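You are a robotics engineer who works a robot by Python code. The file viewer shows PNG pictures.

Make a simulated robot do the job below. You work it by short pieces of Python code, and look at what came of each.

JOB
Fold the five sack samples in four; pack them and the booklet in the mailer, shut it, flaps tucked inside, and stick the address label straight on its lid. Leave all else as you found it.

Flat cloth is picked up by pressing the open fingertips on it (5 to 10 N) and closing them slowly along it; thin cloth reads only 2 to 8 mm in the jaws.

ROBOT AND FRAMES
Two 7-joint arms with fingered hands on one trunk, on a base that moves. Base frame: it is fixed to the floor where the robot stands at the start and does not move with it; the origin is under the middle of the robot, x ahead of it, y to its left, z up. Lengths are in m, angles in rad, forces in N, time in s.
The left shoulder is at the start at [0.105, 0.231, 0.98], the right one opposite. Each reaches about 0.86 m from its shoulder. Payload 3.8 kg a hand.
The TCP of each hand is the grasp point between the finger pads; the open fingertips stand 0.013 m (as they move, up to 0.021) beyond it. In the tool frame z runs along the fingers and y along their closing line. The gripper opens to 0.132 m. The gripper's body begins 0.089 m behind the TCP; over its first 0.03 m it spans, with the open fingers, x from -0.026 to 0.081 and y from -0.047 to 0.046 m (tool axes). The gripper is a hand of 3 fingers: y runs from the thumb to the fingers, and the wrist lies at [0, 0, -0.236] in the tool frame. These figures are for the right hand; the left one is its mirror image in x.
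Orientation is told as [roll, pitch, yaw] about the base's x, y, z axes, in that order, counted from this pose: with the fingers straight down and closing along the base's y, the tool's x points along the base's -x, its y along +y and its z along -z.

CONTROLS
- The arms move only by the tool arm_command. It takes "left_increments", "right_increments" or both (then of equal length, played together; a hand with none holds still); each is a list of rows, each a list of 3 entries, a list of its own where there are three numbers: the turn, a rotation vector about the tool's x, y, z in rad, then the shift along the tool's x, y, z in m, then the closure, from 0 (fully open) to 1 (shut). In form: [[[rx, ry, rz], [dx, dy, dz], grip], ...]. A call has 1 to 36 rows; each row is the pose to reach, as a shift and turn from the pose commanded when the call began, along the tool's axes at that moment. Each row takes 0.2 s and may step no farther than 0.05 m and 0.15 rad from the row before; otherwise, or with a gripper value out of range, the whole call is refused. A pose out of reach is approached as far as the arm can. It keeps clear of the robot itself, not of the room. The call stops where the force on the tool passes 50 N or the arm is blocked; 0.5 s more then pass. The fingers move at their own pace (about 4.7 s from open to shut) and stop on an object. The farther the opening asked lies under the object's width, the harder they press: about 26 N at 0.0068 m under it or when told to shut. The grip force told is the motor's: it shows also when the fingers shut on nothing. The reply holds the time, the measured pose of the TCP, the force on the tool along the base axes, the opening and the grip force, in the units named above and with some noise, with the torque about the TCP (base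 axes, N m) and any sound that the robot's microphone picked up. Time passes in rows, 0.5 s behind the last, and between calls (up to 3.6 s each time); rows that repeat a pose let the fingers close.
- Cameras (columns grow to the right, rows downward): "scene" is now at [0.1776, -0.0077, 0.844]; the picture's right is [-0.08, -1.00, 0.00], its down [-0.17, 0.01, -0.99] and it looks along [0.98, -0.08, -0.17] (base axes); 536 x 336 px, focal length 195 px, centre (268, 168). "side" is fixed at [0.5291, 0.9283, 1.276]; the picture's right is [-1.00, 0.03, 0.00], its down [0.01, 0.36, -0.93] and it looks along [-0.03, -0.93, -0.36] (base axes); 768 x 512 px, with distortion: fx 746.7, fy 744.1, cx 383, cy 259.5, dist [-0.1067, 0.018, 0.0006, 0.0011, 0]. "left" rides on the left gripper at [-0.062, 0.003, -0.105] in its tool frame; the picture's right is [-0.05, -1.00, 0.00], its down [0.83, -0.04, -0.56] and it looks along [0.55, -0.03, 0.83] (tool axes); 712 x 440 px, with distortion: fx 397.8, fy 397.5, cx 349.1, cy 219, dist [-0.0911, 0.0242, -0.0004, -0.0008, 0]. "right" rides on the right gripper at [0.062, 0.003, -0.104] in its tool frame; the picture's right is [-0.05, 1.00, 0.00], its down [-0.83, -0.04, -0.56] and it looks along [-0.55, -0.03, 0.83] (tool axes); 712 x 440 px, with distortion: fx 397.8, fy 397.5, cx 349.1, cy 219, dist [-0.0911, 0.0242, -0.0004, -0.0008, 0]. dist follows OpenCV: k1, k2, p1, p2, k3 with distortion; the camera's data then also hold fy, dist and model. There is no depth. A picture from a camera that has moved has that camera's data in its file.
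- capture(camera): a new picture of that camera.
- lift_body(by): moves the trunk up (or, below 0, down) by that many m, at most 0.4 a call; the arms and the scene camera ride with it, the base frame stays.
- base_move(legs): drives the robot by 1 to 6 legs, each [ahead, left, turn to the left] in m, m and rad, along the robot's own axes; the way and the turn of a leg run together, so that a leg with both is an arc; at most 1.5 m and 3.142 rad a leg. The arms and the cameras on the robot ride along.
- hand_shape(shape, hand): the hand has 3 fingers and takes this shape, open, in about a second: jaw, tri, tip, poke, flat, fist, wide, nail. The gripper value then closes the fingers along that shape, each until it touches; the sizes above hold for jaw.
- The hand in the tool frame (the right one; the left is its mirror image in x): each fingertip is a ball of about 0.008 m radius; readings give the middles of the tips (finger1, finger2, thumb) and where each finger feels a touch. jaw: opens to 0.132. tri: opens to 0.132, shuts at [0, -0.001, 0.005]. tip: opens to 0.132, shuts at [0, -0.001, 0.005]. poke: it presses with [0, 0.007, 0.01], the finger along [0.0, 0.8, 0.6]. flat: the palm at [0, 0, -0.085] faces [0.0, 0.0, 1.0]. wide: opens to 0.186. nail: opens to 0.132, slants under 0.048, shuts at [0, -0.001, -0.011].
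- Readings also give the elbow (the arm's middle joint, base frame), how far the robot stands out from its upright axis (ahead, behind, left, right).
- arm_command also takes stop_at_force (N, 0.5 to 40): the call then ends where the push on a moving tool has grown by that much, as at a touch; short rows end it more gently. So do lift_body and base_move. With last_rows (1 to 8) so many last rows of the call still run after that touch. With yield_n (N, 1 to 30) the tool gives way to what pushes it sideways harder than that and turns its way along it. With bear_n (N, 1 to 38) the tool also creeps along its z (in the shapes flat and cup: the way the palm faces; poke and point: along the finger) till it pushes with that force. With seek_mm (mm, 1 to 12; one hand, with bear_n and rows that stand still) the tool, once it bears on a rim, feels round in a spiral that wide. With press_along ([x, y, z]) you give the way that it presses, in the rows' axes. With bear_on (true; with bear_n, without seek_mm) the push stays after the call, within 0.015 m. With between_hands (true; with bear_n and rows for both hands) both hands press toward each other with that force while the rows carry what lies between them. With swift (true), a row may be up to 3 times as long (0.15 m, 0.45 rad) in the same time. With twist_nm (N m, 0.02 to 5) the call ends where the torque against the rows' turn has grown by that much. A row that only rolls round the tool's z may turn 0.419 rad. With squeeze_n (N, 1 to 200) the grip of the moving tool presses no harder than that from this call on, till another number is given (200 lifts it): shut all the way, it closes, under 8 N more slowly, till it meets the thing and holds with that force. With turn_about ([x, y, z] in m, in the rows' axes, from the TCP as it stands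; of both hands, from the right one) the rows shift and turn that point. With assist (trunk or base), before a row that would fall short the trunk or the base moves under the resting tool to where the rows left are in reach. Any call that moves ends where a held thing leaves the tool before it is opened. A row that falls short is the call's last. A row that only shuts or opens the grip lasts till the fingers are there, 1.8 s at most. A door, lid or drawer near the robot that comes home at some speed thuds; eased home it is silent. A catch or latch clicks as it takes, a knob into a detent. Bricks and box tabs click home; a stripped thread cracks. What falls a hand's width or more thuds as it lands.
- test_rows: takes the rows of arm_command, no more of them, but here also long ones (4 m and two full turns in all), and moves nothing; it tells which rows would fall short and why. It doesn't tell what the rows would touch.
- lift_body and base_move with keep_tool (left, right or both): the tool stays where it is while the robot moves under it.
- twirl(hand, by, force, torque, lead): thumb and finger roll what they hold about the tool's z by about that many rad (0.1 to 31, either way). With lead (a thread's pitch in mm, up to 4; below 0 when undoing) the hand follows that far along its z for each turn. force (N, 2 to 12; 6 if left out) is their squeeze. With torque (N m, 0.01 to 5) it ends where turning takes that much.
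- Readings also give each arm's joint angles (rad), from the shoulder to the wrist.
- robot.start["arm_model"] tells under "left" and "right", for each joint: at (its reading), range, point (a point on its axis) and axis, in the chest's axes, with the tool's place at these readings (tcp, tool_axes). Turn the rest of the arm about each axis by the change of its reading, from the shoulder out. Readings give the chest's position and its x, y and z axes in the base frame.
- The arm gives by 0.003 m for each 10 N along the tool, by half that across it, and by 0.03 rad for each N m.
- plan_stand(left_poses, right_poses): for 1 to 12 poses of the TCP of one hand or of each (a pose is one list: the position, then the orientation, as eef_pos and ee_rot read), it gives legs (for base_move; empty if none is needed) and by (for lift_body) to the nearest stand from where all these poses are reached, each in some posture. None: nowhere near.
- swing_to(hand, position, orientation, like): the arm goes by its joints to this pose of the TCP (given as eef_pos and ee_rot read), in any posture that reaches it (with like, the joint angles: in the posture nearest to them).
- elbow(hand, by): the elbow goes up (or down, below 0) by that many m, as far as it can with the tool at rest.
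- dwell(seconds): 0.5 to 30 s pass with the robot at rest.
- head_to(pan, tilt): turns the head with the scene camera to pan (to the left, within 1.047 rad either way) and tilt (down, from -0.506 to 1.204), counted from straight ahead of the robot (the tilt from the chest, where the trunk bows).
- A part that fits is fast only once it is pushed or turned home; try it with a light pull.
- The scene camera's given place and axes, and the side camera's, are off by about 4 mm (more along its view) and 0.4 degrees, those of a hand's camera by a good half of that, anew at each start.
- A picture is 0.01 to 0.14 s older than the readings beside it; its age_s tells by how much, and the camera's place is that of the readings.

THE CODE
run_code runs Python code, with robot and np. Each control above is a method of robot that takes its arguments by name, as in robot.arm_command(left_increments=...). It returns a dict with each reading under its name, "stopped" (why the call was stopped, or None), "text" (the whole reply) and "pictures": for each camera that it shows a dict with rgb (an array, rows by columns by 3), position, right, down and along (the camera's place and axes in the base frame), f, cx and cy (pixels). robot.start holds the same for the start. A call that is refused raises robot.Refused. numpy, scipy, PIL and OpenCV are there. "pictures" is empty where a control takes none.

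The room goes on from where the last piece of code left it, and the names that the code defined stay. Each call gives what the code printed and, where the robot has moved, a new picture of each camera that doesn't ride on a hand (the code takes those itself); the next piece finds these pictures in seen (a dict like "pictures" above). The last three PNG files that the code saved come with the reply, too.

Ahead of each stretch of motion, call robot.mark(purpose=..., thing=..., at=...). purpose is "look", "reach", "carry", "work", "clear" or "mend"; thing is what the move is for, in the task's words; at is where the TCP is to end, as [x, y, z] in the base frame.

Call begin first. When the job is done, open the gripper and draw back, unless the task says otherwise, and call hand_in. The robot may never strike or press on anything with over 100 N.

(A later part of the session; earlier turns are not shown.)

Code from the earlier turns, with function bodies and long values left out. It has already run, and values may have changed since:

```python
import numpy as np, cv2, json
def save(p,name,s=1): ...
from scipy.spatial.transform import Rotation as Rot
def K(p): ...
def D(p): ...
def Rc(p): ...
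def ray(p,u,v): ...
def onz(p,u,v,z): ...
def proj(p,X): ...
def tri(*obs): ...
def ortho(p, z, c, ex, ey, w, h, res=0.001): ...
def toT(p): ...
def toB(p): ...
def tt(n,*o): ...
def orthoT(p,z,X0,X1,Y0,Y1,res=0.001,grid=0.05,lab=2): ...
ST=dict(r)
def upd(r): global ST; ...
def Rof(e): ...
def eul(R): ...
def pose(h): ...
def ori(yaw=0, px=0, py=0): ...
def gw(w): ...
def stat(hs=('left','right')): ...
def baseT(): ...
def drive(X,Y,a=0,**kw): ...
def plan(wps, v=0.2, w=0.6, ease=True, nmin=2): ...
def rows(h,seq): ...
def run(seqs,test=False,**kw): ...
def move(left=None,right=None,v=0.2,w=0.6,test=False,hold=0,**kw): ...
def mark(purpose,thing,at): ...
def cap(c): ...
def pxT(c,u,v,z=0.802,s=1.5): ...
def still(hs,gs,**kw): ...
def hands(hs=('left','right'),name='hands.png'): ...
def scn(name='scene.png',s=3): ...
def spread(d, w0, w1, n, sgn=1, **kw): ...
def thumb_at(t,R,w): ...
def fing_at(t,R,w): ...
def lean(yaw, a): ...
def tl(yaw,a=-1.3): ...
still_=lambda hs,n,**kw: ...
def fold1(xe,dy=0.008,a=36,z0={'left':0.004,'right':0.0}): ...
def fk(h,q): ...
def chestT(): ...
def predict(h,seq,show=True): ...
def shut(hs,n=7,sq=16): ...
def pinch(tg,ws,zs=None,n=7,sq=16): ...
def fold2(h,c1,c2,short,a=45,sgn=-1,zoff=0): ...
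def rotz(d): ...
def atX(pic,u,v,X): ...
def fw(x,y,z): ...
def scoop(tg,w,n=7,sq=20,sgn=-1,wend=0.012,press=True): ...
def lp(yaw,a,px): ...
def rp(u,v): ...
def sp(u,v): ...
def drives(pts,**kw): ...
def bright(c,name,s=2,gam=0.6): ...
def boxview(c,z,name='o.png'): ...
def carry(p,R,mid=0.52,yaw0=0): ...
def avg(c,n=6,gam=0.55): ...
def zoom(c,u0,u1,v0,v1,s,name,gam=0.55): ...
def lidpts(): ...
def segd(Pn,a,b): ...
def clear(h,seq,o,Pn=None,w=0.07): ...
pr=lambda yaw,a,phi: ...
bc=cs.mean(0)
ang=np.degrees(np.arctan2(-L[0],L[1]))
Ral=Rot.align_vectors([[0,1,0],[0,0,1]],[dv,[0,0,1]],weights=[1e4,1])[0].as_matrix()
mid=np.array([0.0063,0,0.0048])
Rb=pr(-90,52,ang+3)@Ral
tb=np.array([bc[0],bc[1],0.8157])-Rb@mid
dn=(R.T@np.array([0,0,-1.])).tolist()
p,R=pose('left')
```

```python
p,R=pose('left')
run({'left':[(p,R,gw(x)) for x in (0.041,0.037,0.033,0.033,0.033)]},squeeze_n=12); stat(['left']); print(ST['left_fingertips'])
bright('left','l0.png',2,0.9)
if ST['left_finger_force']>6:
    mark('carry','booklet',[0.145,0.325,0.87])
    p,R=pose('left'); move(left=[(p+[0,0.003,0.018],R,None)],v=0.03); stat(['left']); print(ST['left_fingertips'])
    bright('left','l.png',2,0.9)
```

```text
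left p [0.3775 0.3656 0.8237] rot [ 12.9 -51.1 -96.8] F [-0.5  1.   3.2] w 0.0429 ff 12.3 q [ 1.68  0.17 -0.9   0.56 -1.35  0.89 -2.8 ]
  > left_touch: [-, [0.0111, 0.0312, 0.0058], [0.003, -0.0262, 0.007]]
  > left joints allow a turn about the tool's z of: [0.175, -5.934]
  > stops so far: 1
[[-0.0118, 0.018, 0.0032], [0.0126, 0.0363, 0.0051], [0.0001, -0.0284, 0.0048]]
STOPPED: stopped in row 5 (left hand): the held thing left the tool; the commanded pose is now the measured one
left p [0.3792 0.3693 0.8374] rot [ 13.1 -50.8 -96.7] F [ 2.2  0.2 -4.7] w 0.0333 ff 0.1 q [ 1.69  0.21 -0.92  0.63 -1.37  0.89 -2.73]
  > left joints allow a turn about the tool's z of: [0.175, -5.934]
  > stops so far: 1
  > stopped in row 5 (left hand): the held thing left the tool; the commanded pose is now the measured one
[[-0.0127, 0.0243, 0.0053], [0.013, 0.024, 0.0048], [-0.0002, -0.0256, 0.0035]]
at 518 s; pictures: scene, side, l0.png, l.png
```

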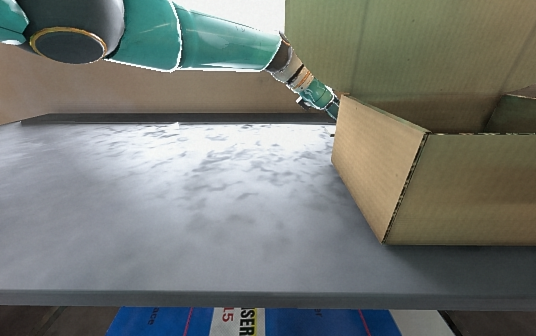

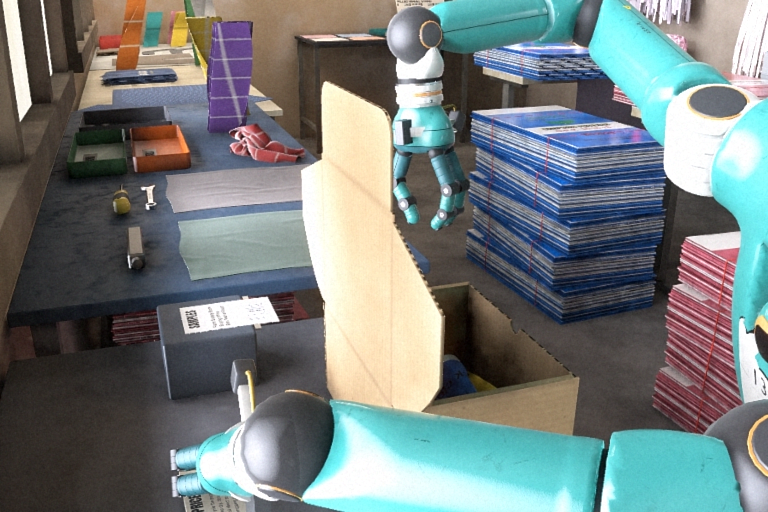

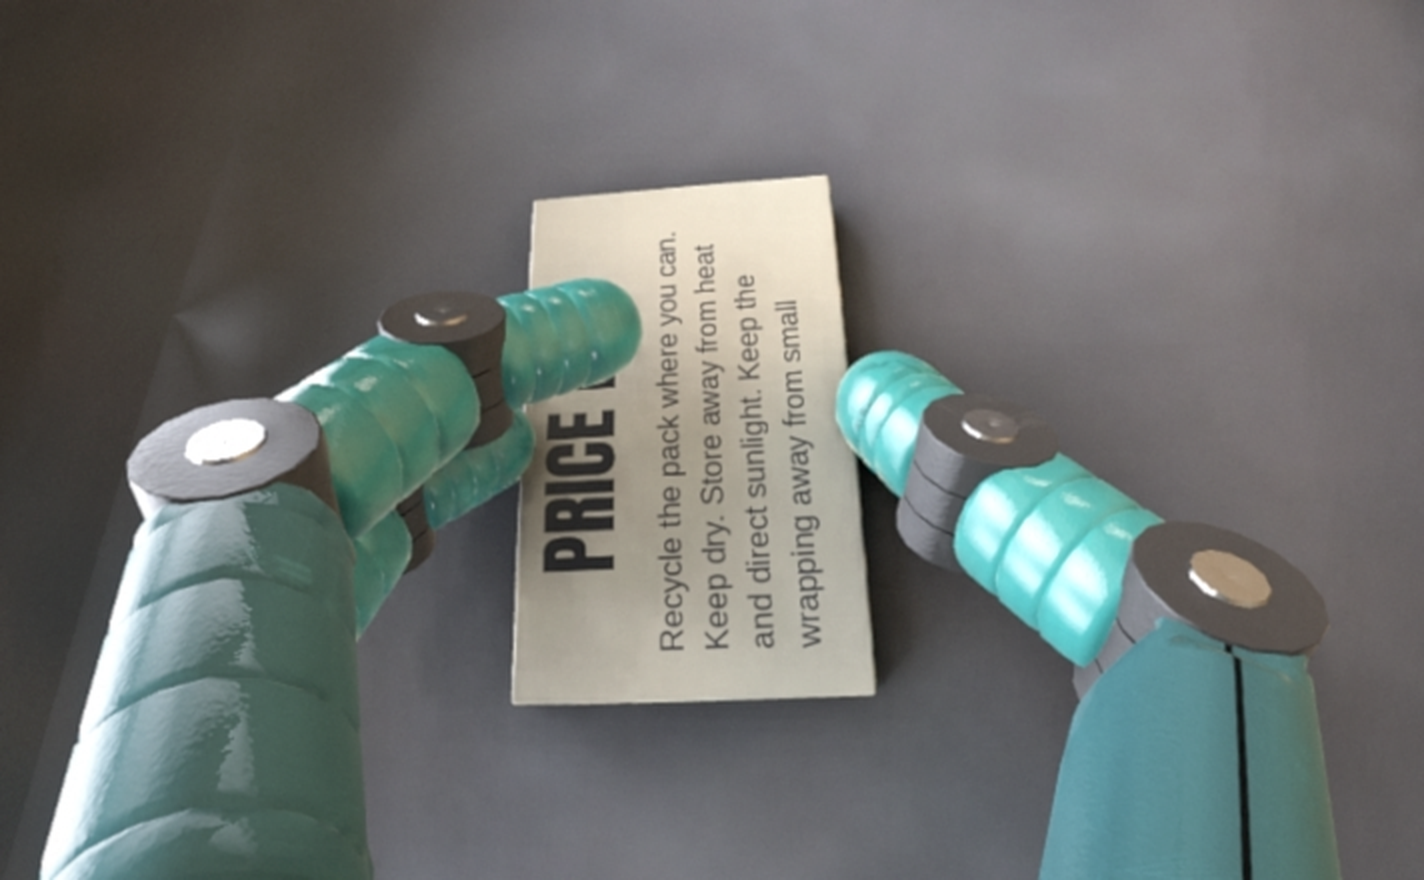

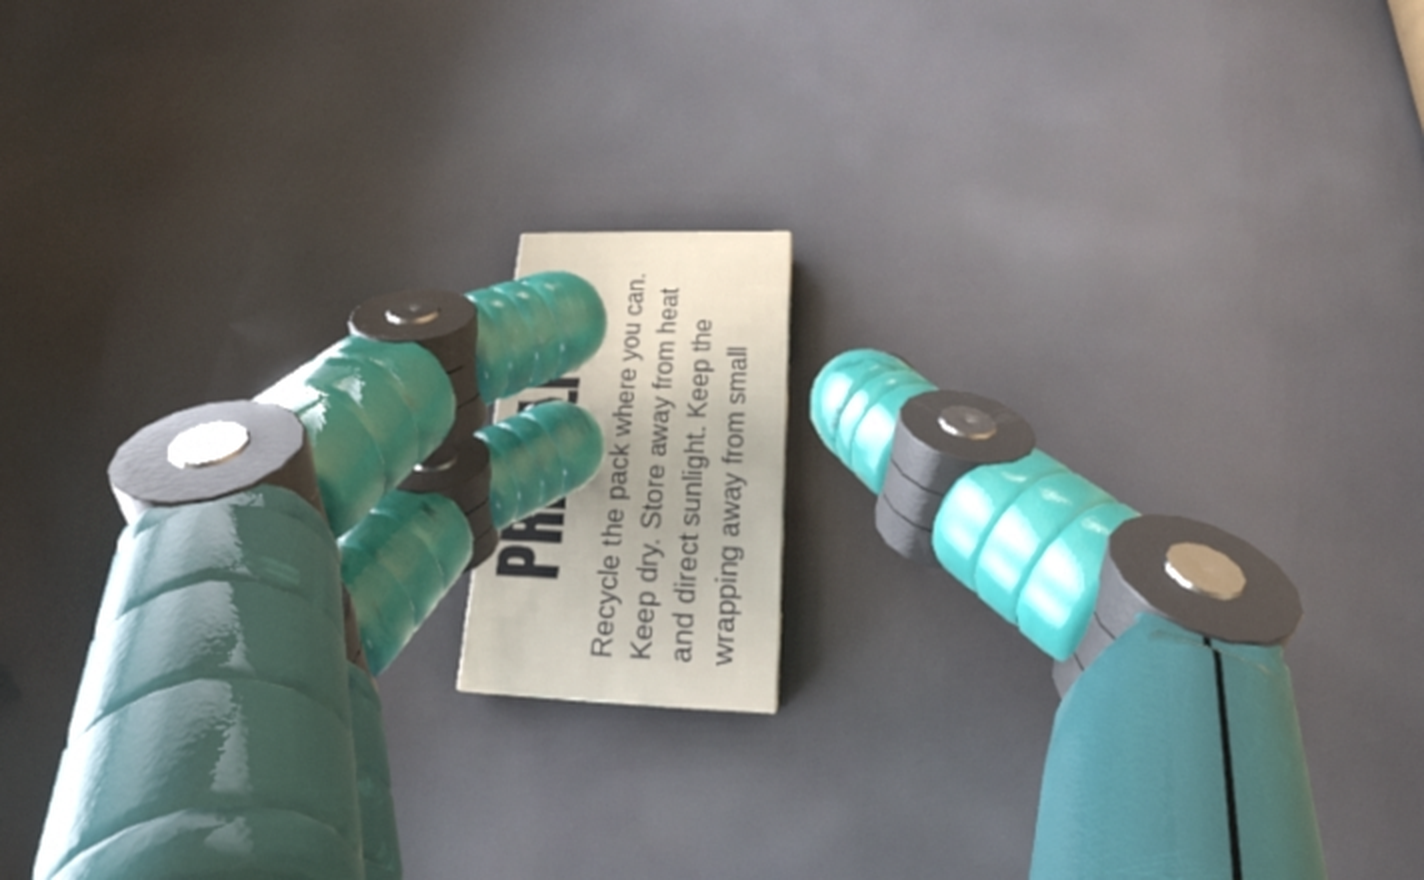

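```python
cs=np.array([pxT('left',u,v,0.8155,2) for u,v in [(521,233),(791,231),(776,713),(458,690)]]); print(cs.round(4))
bc=cs.mean(0); L=(cs[3]+cs[2]-cs[0]-cs[1]); ang=np.degrees(np.arctan2(-L[0],L[1])); print(bc,ang)
dv=np.array([0.0125,0.049,0.0012]); dv/=np.linalg.norm(dv)
Ral2=Rot.align_vectors([[0,1,0],[0,0,1]],[dv,[0,0,1]],weights=[1e4,1])[0].as_matrix()
mid2=np.array([0.0062,-0.0005,0.0043])
def bk(xy,z,a,phi):
    R=pr(-90,a,phi)@Ral2; return (np.array([xy[0],xy[1],z])-R@mid2,R,gw(0.033))
zc=0.8157+0.0095
w0=[bk(bc[:2]+[0,0.003],zc+0.001,52,13)]
wd=[bk(bc[:2]+[-0.012,0.08],zc,46,13),bk([0.355,0.53],zc,28,14),bk([0.32,0.61],zc,4,15)]
s=plan({'left':w0+wd},0.08,0.35); o=predict('left',s['left']); r=clear('left',s['left'],o); print(len(o),r.min(0).round(3),r[:,5].max())
```

```text
[[0.4217 0.3276 0.8155]
 [0.3674 0.3258 0.8155]
 [0.3646 0.4147 0.8155]
 [0.4183 0.4164 0.8155]]
[0.393  0.3711 0.8155] 2.0173193544815065
[ 1.69  0.2  -0.92  0.61 -1.38  0.86 -2.75] elb [0.102 0.721 1.011] wr [0.348 0.553 0.981] 0.0
[ 1.65  0.33 -0.98  0.81 -1.45  0.86 -2.62] elb [0.107 0.762 1.008] wr [0.342 0.578 0.988] 0.0
[ 1.63  0.48 -1.02  1.01 -1.49  0.92 -2.5 ] elb [0.109 0.812 1.014] wr [0.335 0.617 1.003] 0.0
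[ 1.68  0.58 -1.11  1.13 -1.55  1.05 -2.35] elb [0.112 0.837 1.037] wr [0.327 0.63  1.03 ] 0.0
[ 1.74  0.64 -1.18  1.2  -1.58  1.2  -2.26] elb [0.114 0.848 1.06 ] wr [0.319 0.631 1.051] 0.0
[ 1.8   0.66 -1.26  1.23 -1.61  1.36 -2.19] elb [0.116 0.848 1.078] wr [0.314 0.624 1.063] 0.0
[ 1.83  0.66 -1.3   1.24 -1.62  1.44 -2.17] elb [0.117 0.846 1.085] wr [0.311 0.619 1.066] 0.0
18 [0.038 0.071 0.078 0.067 0.083 0.   ] 1.3509708503319634e-05
at 518 s; pictures: none, as the robot has not moved
```

```python
dv=np.array([0.0125,0.0345,0.0012]); dv/=np.linalg.norm(dv)
Ral2=Rot.align_vectors([[0,1,0],[0,0,1]],[dv,[0,0,1]],weights=[1e4,1])[0].as_matrix()
def bk(xy,z,a,phi):
    R=pr(-90,a,phi)@Ral2; return (np.array([xy[0],xy[1],z])-R@mid2,R,gw(0.018))
c0=bc[:2]+[0,0.008]
w0=[bk(c0,zc+0.008,52,16),bk(c0,zc+0.002,52,19)]
s=plan({'left':w0},0.03,0.3); o=predict('left',s['left']); r=clear('left',s['left'],o); print(len(o),r.min(0).round(3),r[:,5].max())
assert r[:,:5].min()>0.015 and r[:,5].max()<0.002
mark('mend','booklet',w0[-1][0]); run(s)
p,R=pose('left'); dn=(R.T@np.array([0,0,-1.])).tolist()
run({'left':[(p,R,gw(0.018))]*4},bear_n=2,press_along=dn); stat(['left']); bright('left','l0.png',2,0.9)
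p,R=pose('left'); zc=(p+R@mid2)[2]; print(zc)
mark('carry','booklet',[0.32,0.61,0.83])
s=plan({'left':[bk(c0+[-0.01,0.06],zc,48,19)]},0.05,0.3)
run(s,bear_n=2,press_along=(R.T@np.array([0,0,-1.])).tolist()); stat(['left']); bright('left','l.png',2,0.9)
```

```text
[ 1.68  0.22 -0.92  0.66 -1.38  0.87 -2.72] elb [0.103 0.727 1.011] wr [0.346 0.554 0.985] 0.0
[ 1.65  0.3  -1.01  0.84 -1.52  0.73 -2.57] elb [0.105 0.752 1.005] wr [0.328 0.553 0.984] 0.0
[ 1.65  0.3  -1.03  0.86 -1.55  0.71 -2.52] elb [0.105 0.755 1.004] wr [0.324 0.552 0.98 ] 0.0
5 [0.032 0.05  0.079 0.095 0.08  0.   ] 9.16772132851922e-06
left p [0.3907 0.3783 0.8329] rot [  24.8  -47.8 -101.2] F [0.  2.5 4.6] w 0.0183 ff 0.0 q [ 1.64  0.29 -1.02  0.85 -1.53  0.71 -2.54]
  > left_touch: [-, -, [0.0049, -0.0183, 0.0141]]
  > left joints allow a turn about the tool's z of: [0.349, -5.585]
  > stops so far: 1
0.8255445538000489
left p [0.382  0.4363 0.8345] rot [ 22.6 -43.8 -98.9] F [ 2.4 -0.9  1.1] w 0.0195 ff 0.0 q [ 1.62  0.48 -1.07  1.09 -1.59  0.76 -2.39]
  > left_touch: [-, -, [0.0051, -0.0211, 0.0144]]
  > left joints allow a turn about the tool's z of: [0.524, -5.411]
  > stops so far: 1
at 523 s; pictures: scene, side, l0.png, l.png
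```

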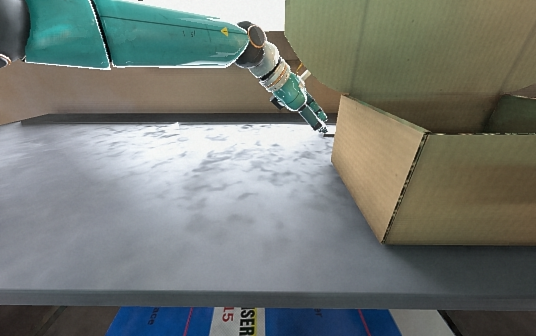

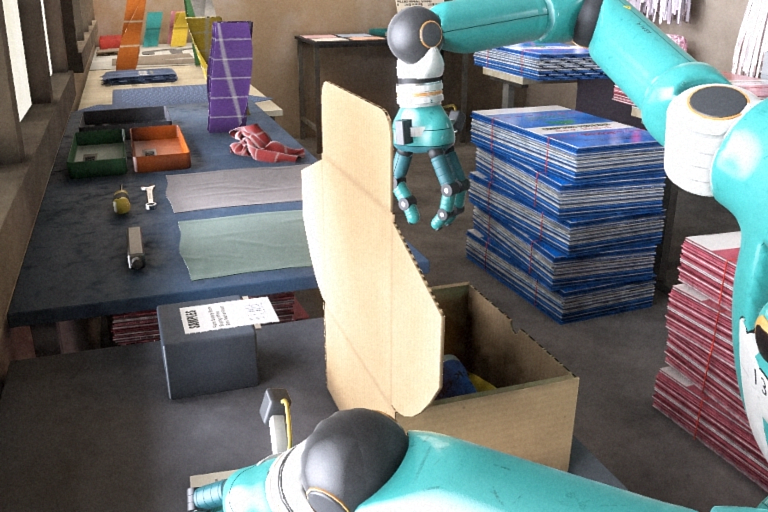

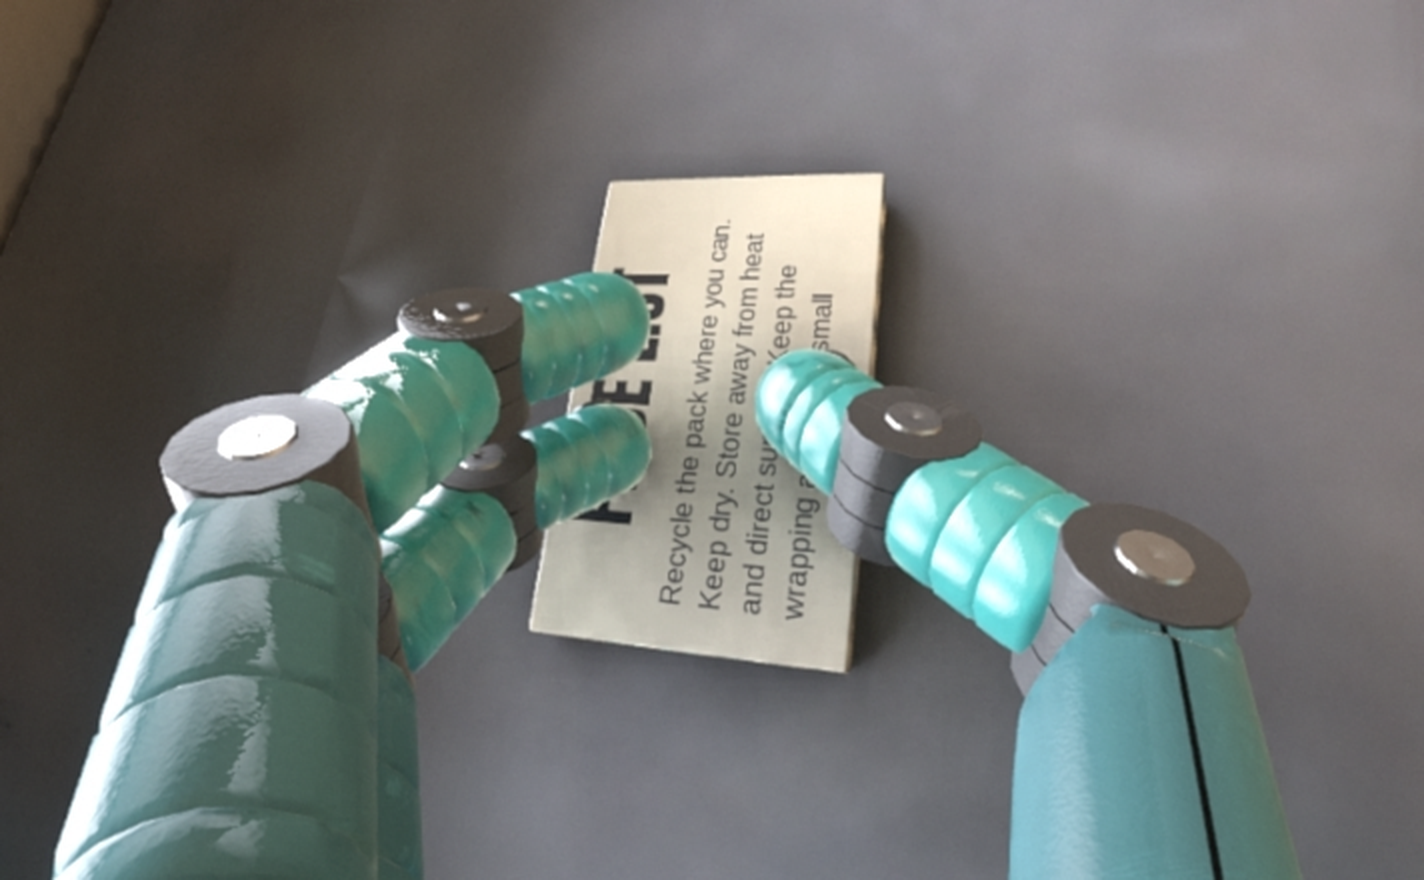

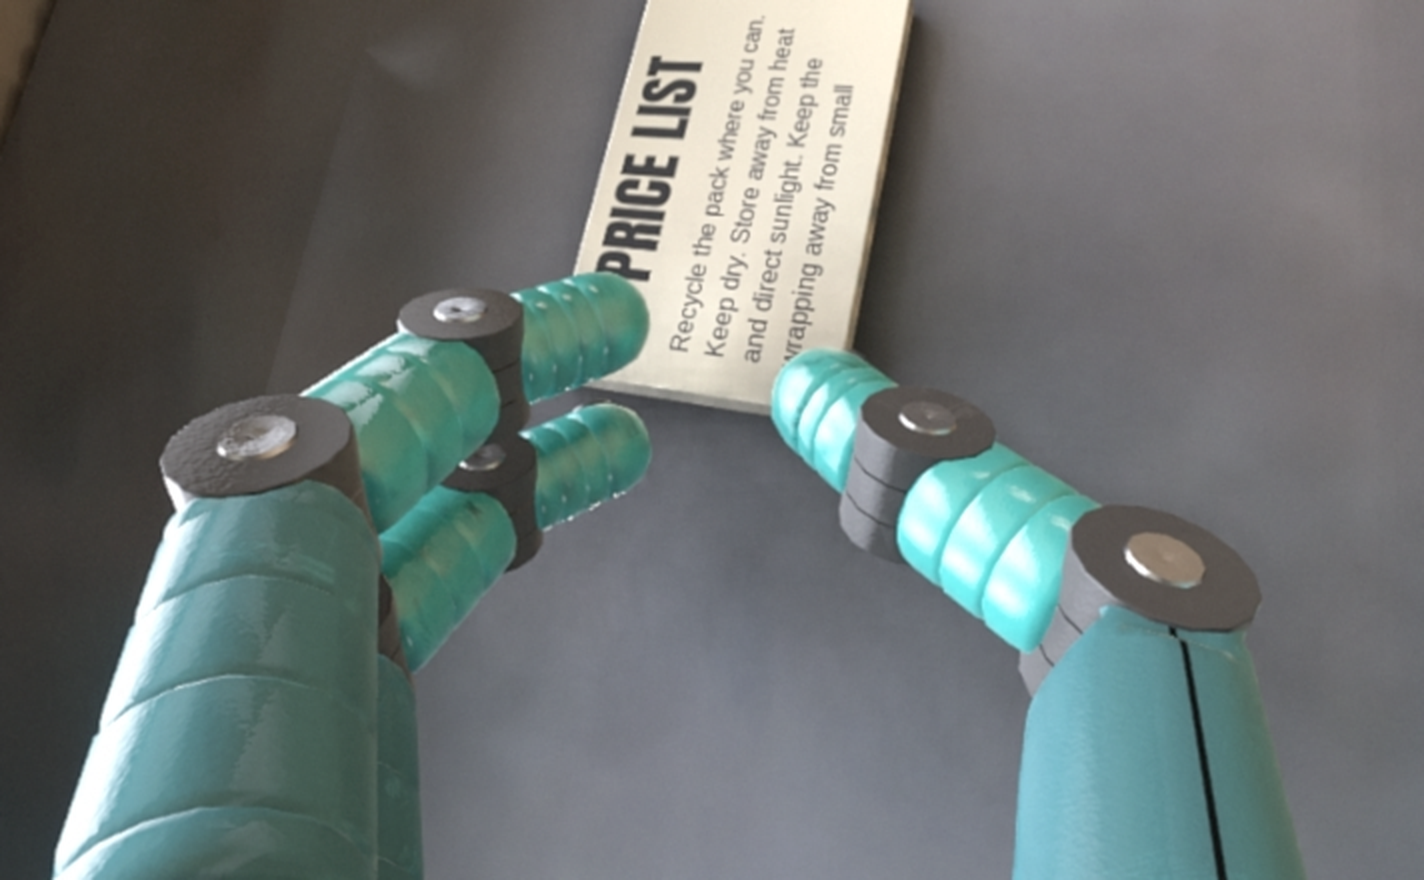

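```python
e1,e2=pxT('left',625,385,0.8155,2),pxT('left',770,402,0.8155,2); f1,f2=pxT('left',646,0,0.8155,2),pxT('left',577,265,0.8155,2); n1,n2=pxT('left',907,0,0.8155,2),pxT('left',845,340,0.8155,2)
print(e1,e2,f1,f2,n1,n2)
L=(f2-f1)/np.linalg.norm(f2-f1)+(n2-n1)/np.linalg.norm(n2-n1); L/=np.linalg.norm(L); U=np.array([L[1],-L[0],0]); ang=np.degrees(np.arctan2(-L[0],L[1]))
bc=L*((e1+e2)@L/2-0.0447)+U*((f1+f2+n1+n2)@U/4)+[0,0,0.8155]; print(bc,ang)
hk=bc-L*(0.0447+0.016)
for a,phi in [(52,19),(56,14),(60,14),(60,10),(64,12),(64,8)]:
    w0=[bk(bc[:2]+L[:2]*0.05,0.845,50,18),bk(hk[:2],0.842,a,phi),bk(hk[:2],0.818,a,phi)]
    s=plan({'left':w0},0.08,0.3); o=predict('left',s['left'],False); r=clear('left',s['left'],o); print(a,phi,r.min(0).round(3),r[:,5].max().round(4),o[-1][0].round(2))
```

```text
[0.4019 0.4306 0.8155] [0.3747 0.4312 0.8155] [0.4133 0.3461 0.8155] [0.4163 0.4075 0.8155] [0.3591 0.3485 0.8155] [0.3632 0.4189 0.8155]
[0.3883 0.3862 0.8155] -3.1017370269122795
52 19 [-0.014  0.04   0.068  0.087  0.078  0.   ] 0.0 [ 1.7   0.13 -1.02  0.65 -1.53  0.67 -2.58]
56 14 [-0.001  0.051  0.074  0.088  0.082  0.   ] 0.0 [ 1.68  0.09 -0.9   0.53 -1.39  0.72 -2.89]
60 14 [0.008 0.049 0.073 0.086 0.082 0.   ] 0.0 [ 1.63  0.1  -0.86  0.57 -1.36  0.69 -2.96]
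60 10 [0.006 0.059 0.077 0.09  0.084 0.   ] 0.0553 [ 1.68 -0.   -0.57  0.34 -1.48  0.84 -3.  ]
64 12 [0.017 0.054 0.075 0.086 0.083 0.   ] 0.0406 [ 1.58  0.03 -0.57  0.49 -1.49  0.78 -3.  ]
64 8 [0.012 0.064 0.077 0.09  0.085 0.   ] 0.1182 [ 1.65 -0.02 -0.39  0.32 -1.53  0.88 -3.  ]
at 523 s; pictures: none, as the robot has not moved
```

```python
def bk1(xy,z,a,phi,w):
    R=pr(-90,a,phi)@Ral; return (np.array([xy[0],xy[1],z])-R@mid,R,gw(w))
c0=(bc+L*0.012)[:2]
w0=[bk1(c0+[0,0.03],0.836,50,11,0.034),bk1(c0+[0,0.008],0.834,50,5,0.064),bk1(c0,0.829,50,3,0.067),bk1(c0,0.8195,50,3,0.067)]
s=plan({'left':w0},[0.02,0.02,0.025,0.025],0.3); o=predict('left',s['left']); r=clear('left',s['left'],o); print(len(o),r.min(0).round(3),r[:,5].max())
assert r[:,:5].min()>0.015 and r[:,5].max()<0.002
mark('mend','booklet',w0[-1][0]); run(s); stat(['left']); print(ST['left_fingertips']); bright('left','l0.png',2,0.9)
```

```text
[ 1.62  0.47 -1.05  1.06 -1.56  0.78 -2.42] elb [0.107 0.809 1.008] wr [0.32  0.601 0.993] 0.0
[ 1.64  0.39 -0.96  0.85 -1.39  0.89 -2.6 ] elb [0.108 0.783 1.01 ] wr [0.348 0.604 0.996] 0.0
[ 1.67  0.32 -0.93  0.72 -1.34  0.95 -2.73] elb [0.108 0.759 1.015] wr [0.358 0.595 0.995] 0.0
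[ 1.72  0.23 -0.9   0.52 -1.3   1.02 -2.89] elb [0.106 0.726 1.025] wr [0.368 0.584 0.993] 0.0001
[ 1.78  0.11 -0.8   0.26 -1.31  1.08 -3.  ] elb [0.099 0.686 1.037] wr [0.373 0.578 0.982] 0.0195
[ 1.78  0.1  -0.77  0.23 -1.34  1.08 -3.  ] elb [0.098 0.684 1.037] wr [0.372 0.578 0.979] 0.0239
14 [0.05  0.064 0.077 0.091 0.078 0.   ] 0.023868445615178993
Traceback (most recent call last):
  File "code188", line 6, in <module>
    assert r[:,:5].min()>0.015 and r[:,5].max()<0.002
           ^^^^^^^^^^^^^^^^^^^^^^^^^^^^^^^^^^^^^^^^^^
AssertionError
at 523 s; pictures: none, as the robot has not moved
```

```python
c0=(bc+L*0.012)[:2]
w0=[bk1(c0+[0,0.03],0.836,50,14,0.034),bk1(c0+[0,0.008],0.834,50,10,0.064),bk1(c0,0.829,50,8,0.068),bk1(c0,0.8195,50,8,0.068)]
s=plan({'left':w0},[0.02,0.02,0.025,0.025],0.3); o=predict('left',s['left']); r=clear('left',s['left'],o); print(len(o),r.min(0).round(3),r[:,5].max())
assert r[:,:5].min()>0.015 and r[:,5].max()<0.002
mark('mend','booklet',w0[-1][0]); run(s); stat(['left']); print(ST['left_fingertips']); bright('left','l0.png',2,0.9)
```

```text
[ 1.62  0.47 -1.06  1.07 -1.57  0.77 -2.41] elb [0.107 0.81  1.008] wr [0.319 0.6   0.993] 0.0
[ 1.63  0.41 -0.99  0.93 -1.44  0.84 -2.49] elb [0.108 0.791 1.008] wr [0.339 0.602 0.996] 0.0
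[ 1.65  0.36 -0.97  0.84 -1.41  0.87 -2.58] elb [0.108 0.774 1.01 ] wr [0.346 0.593 0.995] 0.0
[ 1.68  0.3  -0.95  0.72 -1.37  0.91 -2.68] elb [0.107 0.752 1.014] wr [0.352 0.582 0.993] 0.0
[ 1.69  0.24 -0.92  0.61 -1.34  0.94 -2.78] elb [0.105 0.733 1.014] wr [0.357 0.576 0.982] 0.0001
[ 1.69  0.24 -0.92  0.6  -1.34  0.94 -2.79] elb [0.104 0.732 1.013] wr [0.357 0.576 0.979] 0.0
14 [0.059 0.063 0.076 0.091 0.075 0.   ] 8.324472498162233e-05
left p [0.3878 0.399  0.8265] rot [ 12.6 -48.5 -97. ] F [1.7 0.7 0.7] w 0.0669 ff 0.0 q [ 1.69  0.24 -0.93  0.59 -1.34  0.94 -2.79]
  > left_touch: [-, -, [0.0051, -0.0473, 0.0128]]
  > left joints allow a turn about the tool's z of: [0.175, -5.934]
  > stops so far: 1
[[-0.0123, 0.0409, 0.0054], [0.012, 0.0408, 0.0044], [0.0001, -0.043, 0.0036]]
at 526 s; pictures: scene, side, l0.png
```

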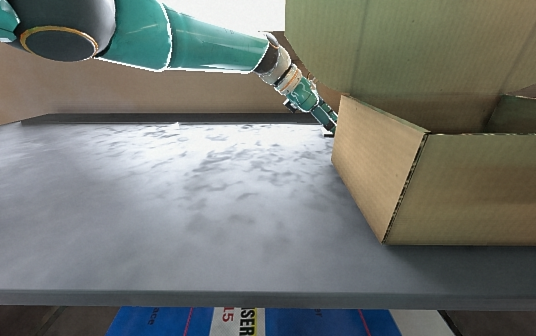

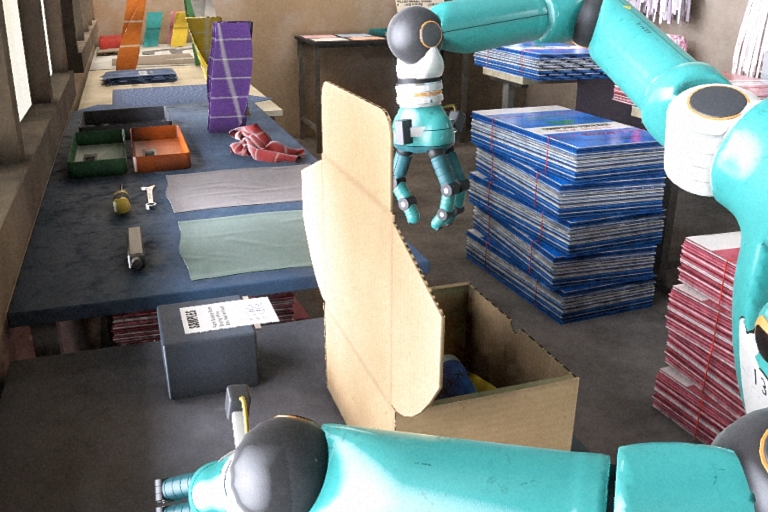

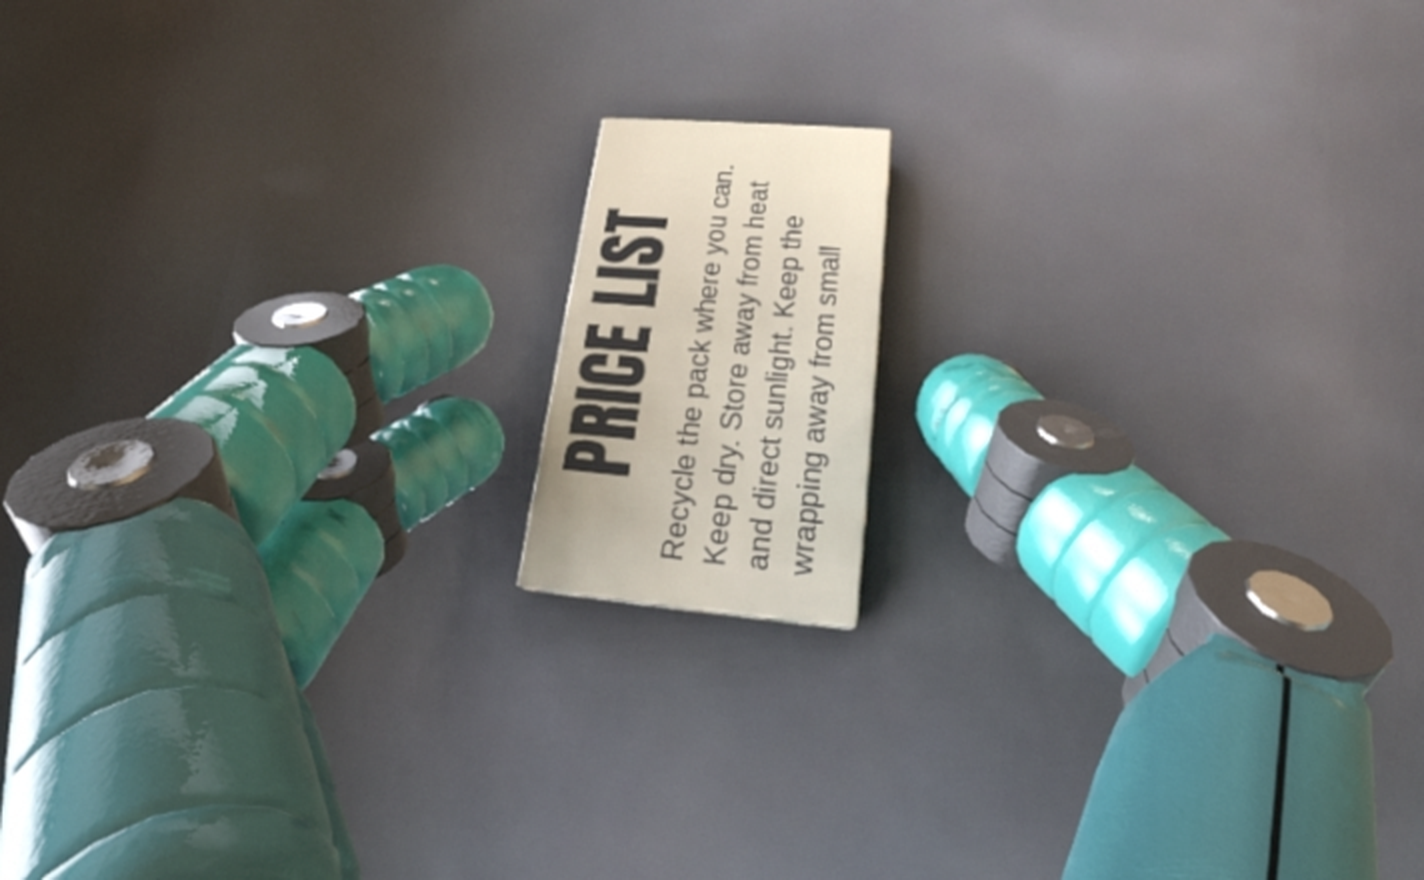

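```python
p,R=pose('left'); dn=(R.T@np.array([0,0,-1.])).tolist()
run({'left':[(p-[0,0,0.001],R,gw(x)) for x in (0.062,0.057,0.053,0.049,0.046,0.045,0.045)]},bear_n=2,press_along=dn,squeeze_n=5); stat(['left']); print(ST['left_fingertips'])
p,R=pose('left'); zc=(p+R@mid)[2]; dn=(R.T@np.array([0,0,-1.])).tolist()
wp=[bk1(c0+[-0.006,0.07],zc,48,8,0.045),bk1([0.36,0.55],zc,45,8,0.045),bk1([0.325,0.625],zc,42,6,0.045)]
s=plan({'left':wp},0.07,0.3); o=predict('left',s['left'],False); r=clear('left',s['left'],o); print(len(o),r.min(0).round(3),r[:,5].max())
mark('carry','booklet',wp[-1][0]); run(s,bear_n=2,press_along=dn); stat(['left']); print(ST['left_fingertips']); bright('left','l.png',2,0.9)
```

```text
left p [0.3866 0.3981 0.8252] rot [ 12.  -48.4 -96.7] F [-0.5 -0.2  2.6] w 0.0483 ff 4.6 q [ 1.69  0.23 -0.92  0.58 -1.34  0.95 -2.8 ]
  > left_touch: [-, [0.0131, 0.0281, 0.0062], [0.004, -0.0341, 0.0112]]
  > left joints allow a turn about the tool's z of: [0.175, -5.934]
  > stops so far: 1
[[-0.0123, 0.0292, 0.0056], [0.0116, 0.0332, 0.0047], [-0.0003, -0.0345, 0.0044]]
18 [0.065 0.09  0.093 0.098 0.081 0.   ] 6.860678977144964e-05
left p [0.3266 0.6228 0.8254] rot [ 10.9 -41.2 -97.6] F [ 2.8 -2.1  1.2] w 0.0468 ff 4.9 q [ 1.4   0.89 -0.91  1.38 -1.35  1.04 -2.64]
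  > left_touch: [-, [0.0125, 0.0304, 0.0067], [0.0033, -0.0285, 0.0078]]
  > left joints allow a turn about the tool's z of: [0.349, -6.283]
  > stops so far: 1
[[-0.012, 0.0278, 0.0051], [0.0118, 0.0346, 0.0047], [-0.0001, -0.0306, 0.0044]]
at 532 s; pictures: scene, side, l.png
```

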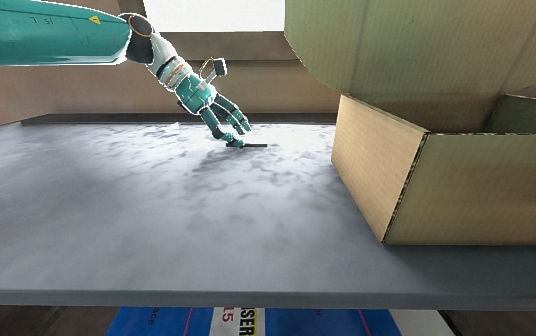

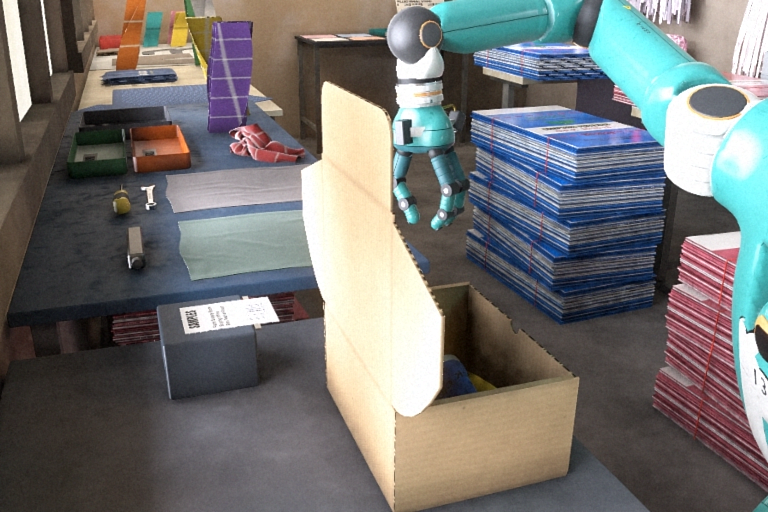

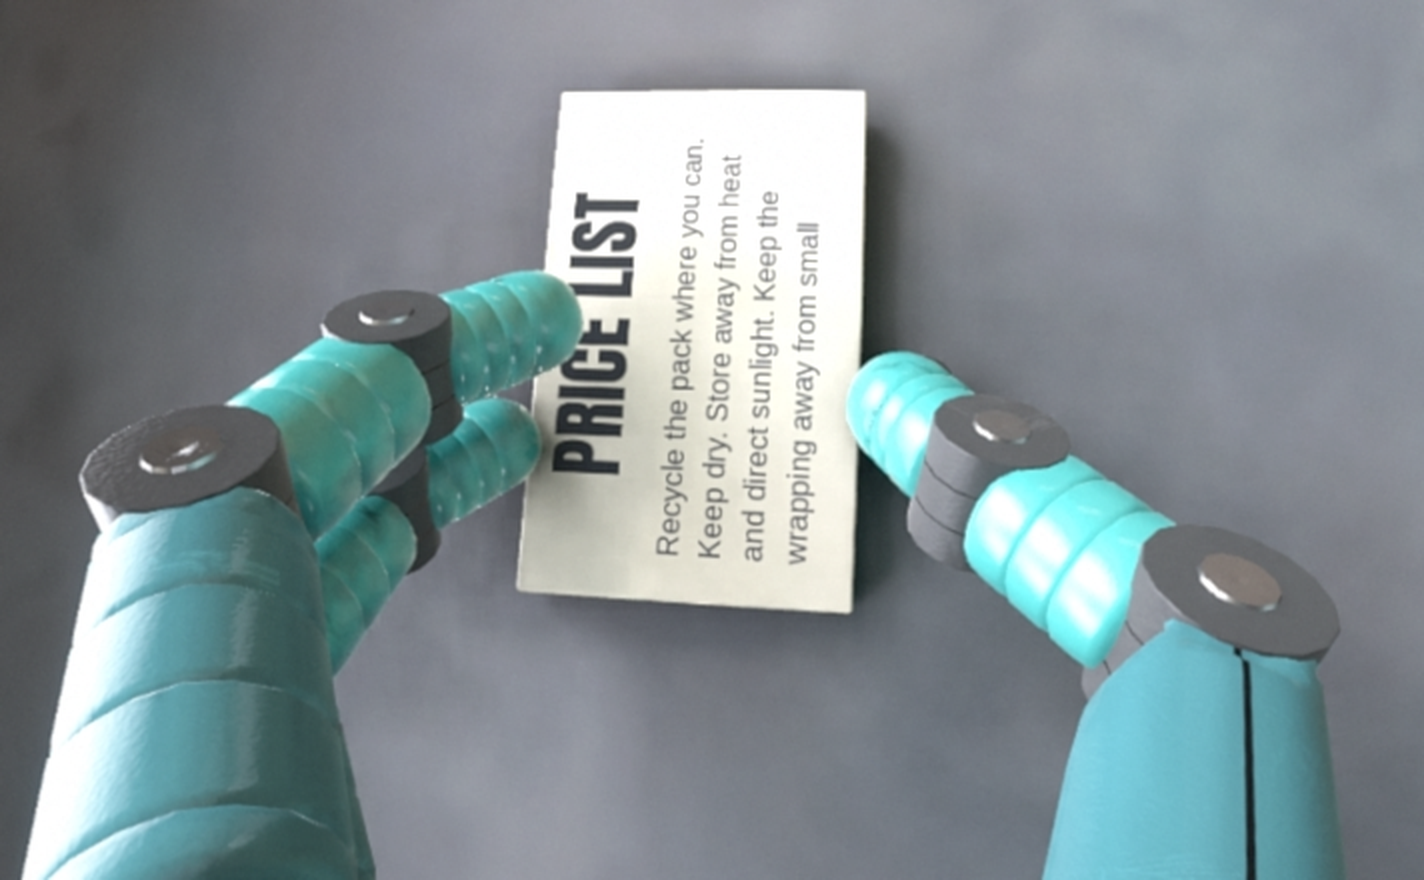

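```python
cs=np.array([pxT('left',u,v,0.8160,2) for u,v in [(562,91),(865,90),(851,612),(518,590)]]); print(cs.round(4))
bc=cs.mean(0); L=(cs[3]+cs[2]-cs[0]-cs[1]); L/=np.linalg.norm(L); ang=np.degrees(np.arctan2(-L[0],L[1])); print(bc,ang)
p,R=pose('left')
mark('reach','booklet',[bc[0],bc[1],0.822])
run({'left':[(p+[0,0,0.001],R,gw(0.062))]})
wp=[(p+[0,0,0.018],R,gw(0.07)),([bc[0],bc[1]+0.005,0.86],pr(-55,18,0),gw(0.09)),([bc[0],bc[1],0.845],tl(ang,-0.4),gw(0.106))]
s=plan({'left':wp},0.08,0.6); o=predict('left',s['left']); r=clear('left',s['left'],o); print(len(o),r.min(0).round(3),r[:,5].max())
assert r[:,:5].min()>0.015 and r[:,5].max()<0.002
run(s); stat(['left']); print(ST['left_fingertips']); bright('left','l.png',2,1.0)
```

```text
[[0.3543 0.5644 0.816 ]
 [0.3002 0.566  0.816 ]
 [0.3025 0.6547 0.816 ]
 [0.3563 0.6533 0.816 ]]
[0.3283 0.6096 0.816 ] -1.4001668833631615
[ 1.42  0.9  -0.91  1.39 -1.34  1.06 -2.62] elb [0.06  0.954 1.011] wr [0.303 0.781 1.011] 0.0
[ 1.54  0.9  -1.    1.42 -1.43  1.13 -2.24] elb [0.075 0.943 1.041] wr [0.303 0.75  1.049] 0.0
[ 1.68  0.83 -1.09  1.34 -1.47  1.28 -1.88] elb [0.095 0.912 1.066] wr [0.316 0.71  1.076] 0.0
[ 1.77  0.76 -1.17  1.26 -1.5   1.38 -1.55] elb [0.107 0.883 1.082] wr [0.324 0.677 1.087] 0.0
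[ 1.82  0.72 -1.23  1.25 -1.56  1.42 -1.17] elb [0.113 0.865 1.091] wr [0.319 0.649 1.09 ] 0.0
[ 1.86  0.64 -1.28  1.17 -1.59  1.49 -0.84] elb [0.118 0.839 1.096] wr [0.323 0.621 1.086] 0.0
[ 1.88  0.6  -1.3   1.11 -1.59  1.53 -0.69] elb [0.121 0.823 1.095] wr [0.328 0.608 1.081] 0.0
18 [0.082 0.08  0.08  0.107 0.074 0.   ] 1.5332448094845224e-05
left p [0.3274 0.6093 0.8412] rot [ 0.8 -0.3 -1.4] F [ 0.4 -0.2 -0.7] w 0.1059 ff 0.0 q [ 1.86  0.59 -1.28  1.12 -1.62  1.54 -0.68]
  > left joints allow a turn about the tool's z of: [2.269, -3.665]
  > stops so far: 1
[[-0.0127, 0.0613, 0.0069], [0.0123, 0.0612, 0.006], [-0.0003, -0.0618, 0.0043]]
at 538 s; pictures: scene, side, l.png
```

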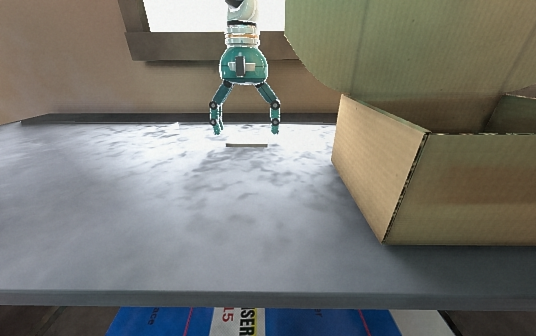

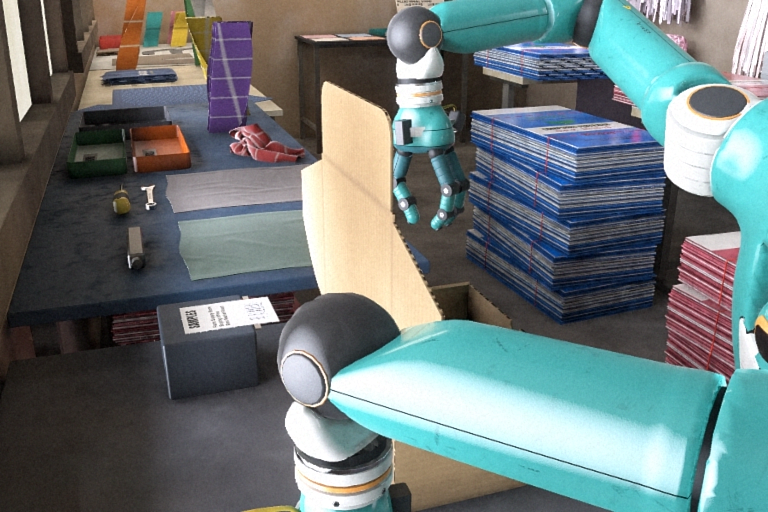

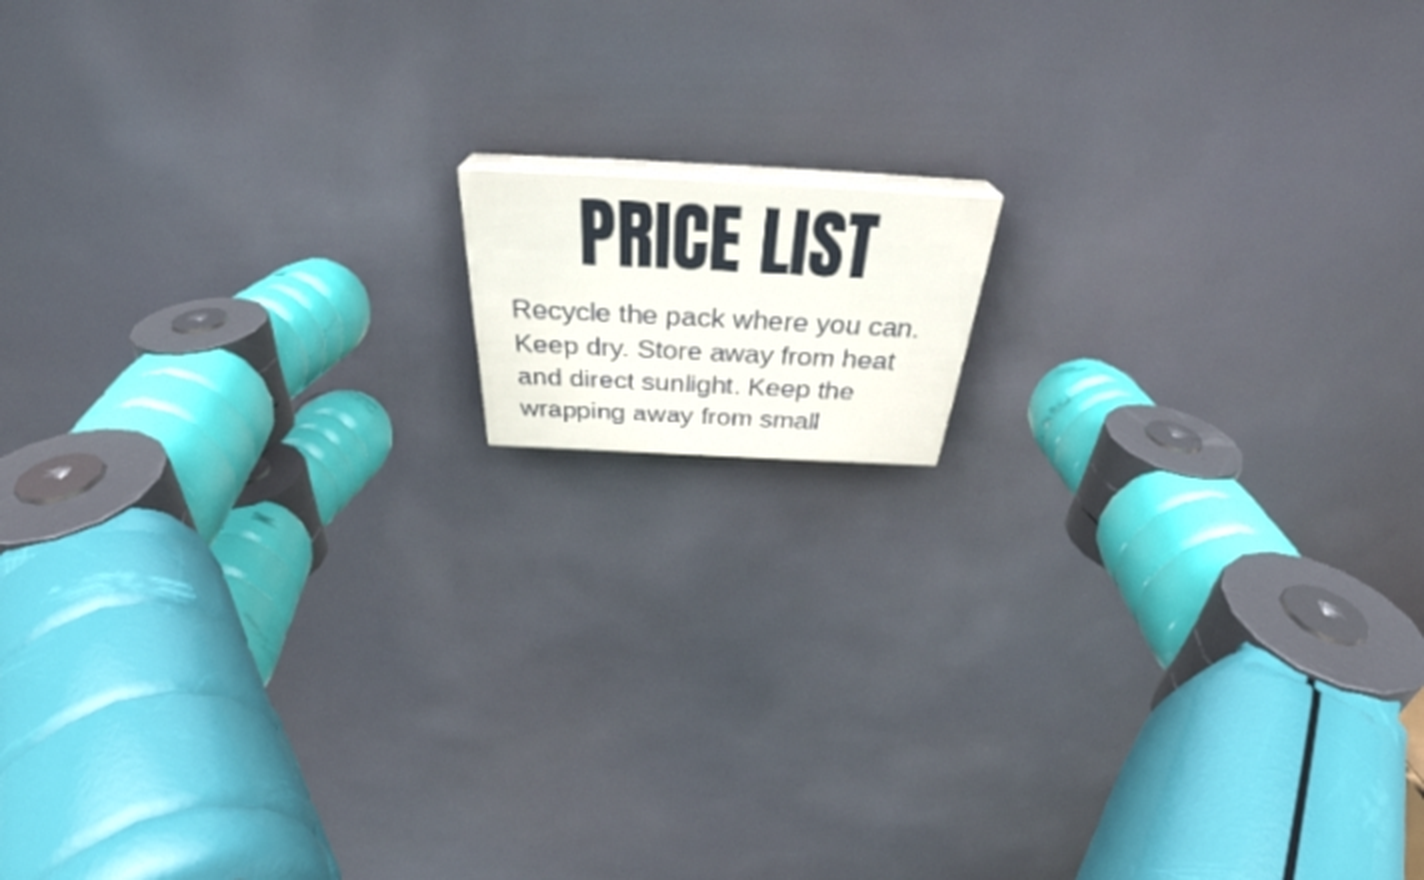

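```python
cs=np.array([pxT('left',u,v,0.8155,2) for u,v in [(459,167),(1003,197),(937,465),(488,444)]]); print(cs.round(4))
bc=cs.mean(0); L=(cs[0]+cs[3]-cs[1]-cs[2]); L/=np.linalg.norm(L); ang=np.degrees(np.arctan2(-L[0],L[1])); print(bc,ang)
R=tl(ang,-0.7)
move(left=[([bc[0],bc[1],0.8245],R,gw(0.10))],v=0.04)
run({'left':[(*pose('left'),gw(0.10))]*4},bear_n=6); stat(['left']); print(ST['left_fingertips'])
p,R=pose('left')
run({'left':[(p,R,gw(x)) for x in (0.096,0.092,0.088,0.084,0.082,0.082,0.082)]},bear_n=6,squeeze_n=7); stat(['left']); print(ST['left_fingertips'])
bright('left','l.png',2,1.0)
```

```text
[[0.3548 0.6492 0.8155]
 [0.3528 0.5595 0.8155]
 [0.2984 0.5604 0.8155]
 [0.3003 0.6505 0.8155]]
[0.3266 0.6049 0.8155] -1.207080957708497
left p [0.3265 0.6051 0.8197] rot [ 0.2  0.1 -1.5] F [-0.3  1.1  6.1] w 0.0996 ff 0.1 q [ 1.83  0.57 -1.29  1.09 -1.63  1.5  -0.7 ]
  > left_touch: [-, [0.01, 0.0614, 0.0135], [-0.0014, -0.0646, 0.0126]]
  > left joints allow a turn about the tool's z of: [2.269, -3.665]
  > stops so far: 1
[[-0.0117, 0.0579, 0.0055], [0.0118, 0.0583, 0.0049], [-0.0004, -0.0589, 0.0043]]
left p [0.3266 0.6043 0.82  ] rot [ 0.4  0.  -1.5] F [-0.  -0.7  6.2] w 0.0858 ff 7.1 q [ 1.83  0.56 -1.3   1.09 -1.64  1.51 -0.69]
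  > left_touch: [[-0.0125, 0.0473, 0.0083], [0.0111, 0.0467, 0.0076], [-0.0009, -0.0499, 0.0076]]
  > left joints allow a turn about the tool's z of: [2.269, -3.665]
  > stops so far: 1
[[-0.0125, 0.0511, 0.005], [0.0121, 0.0512, 0.0056], [-0.0007, -0.052, 0.0049]]
at 542 s; pictures: scene, side, l.png
```

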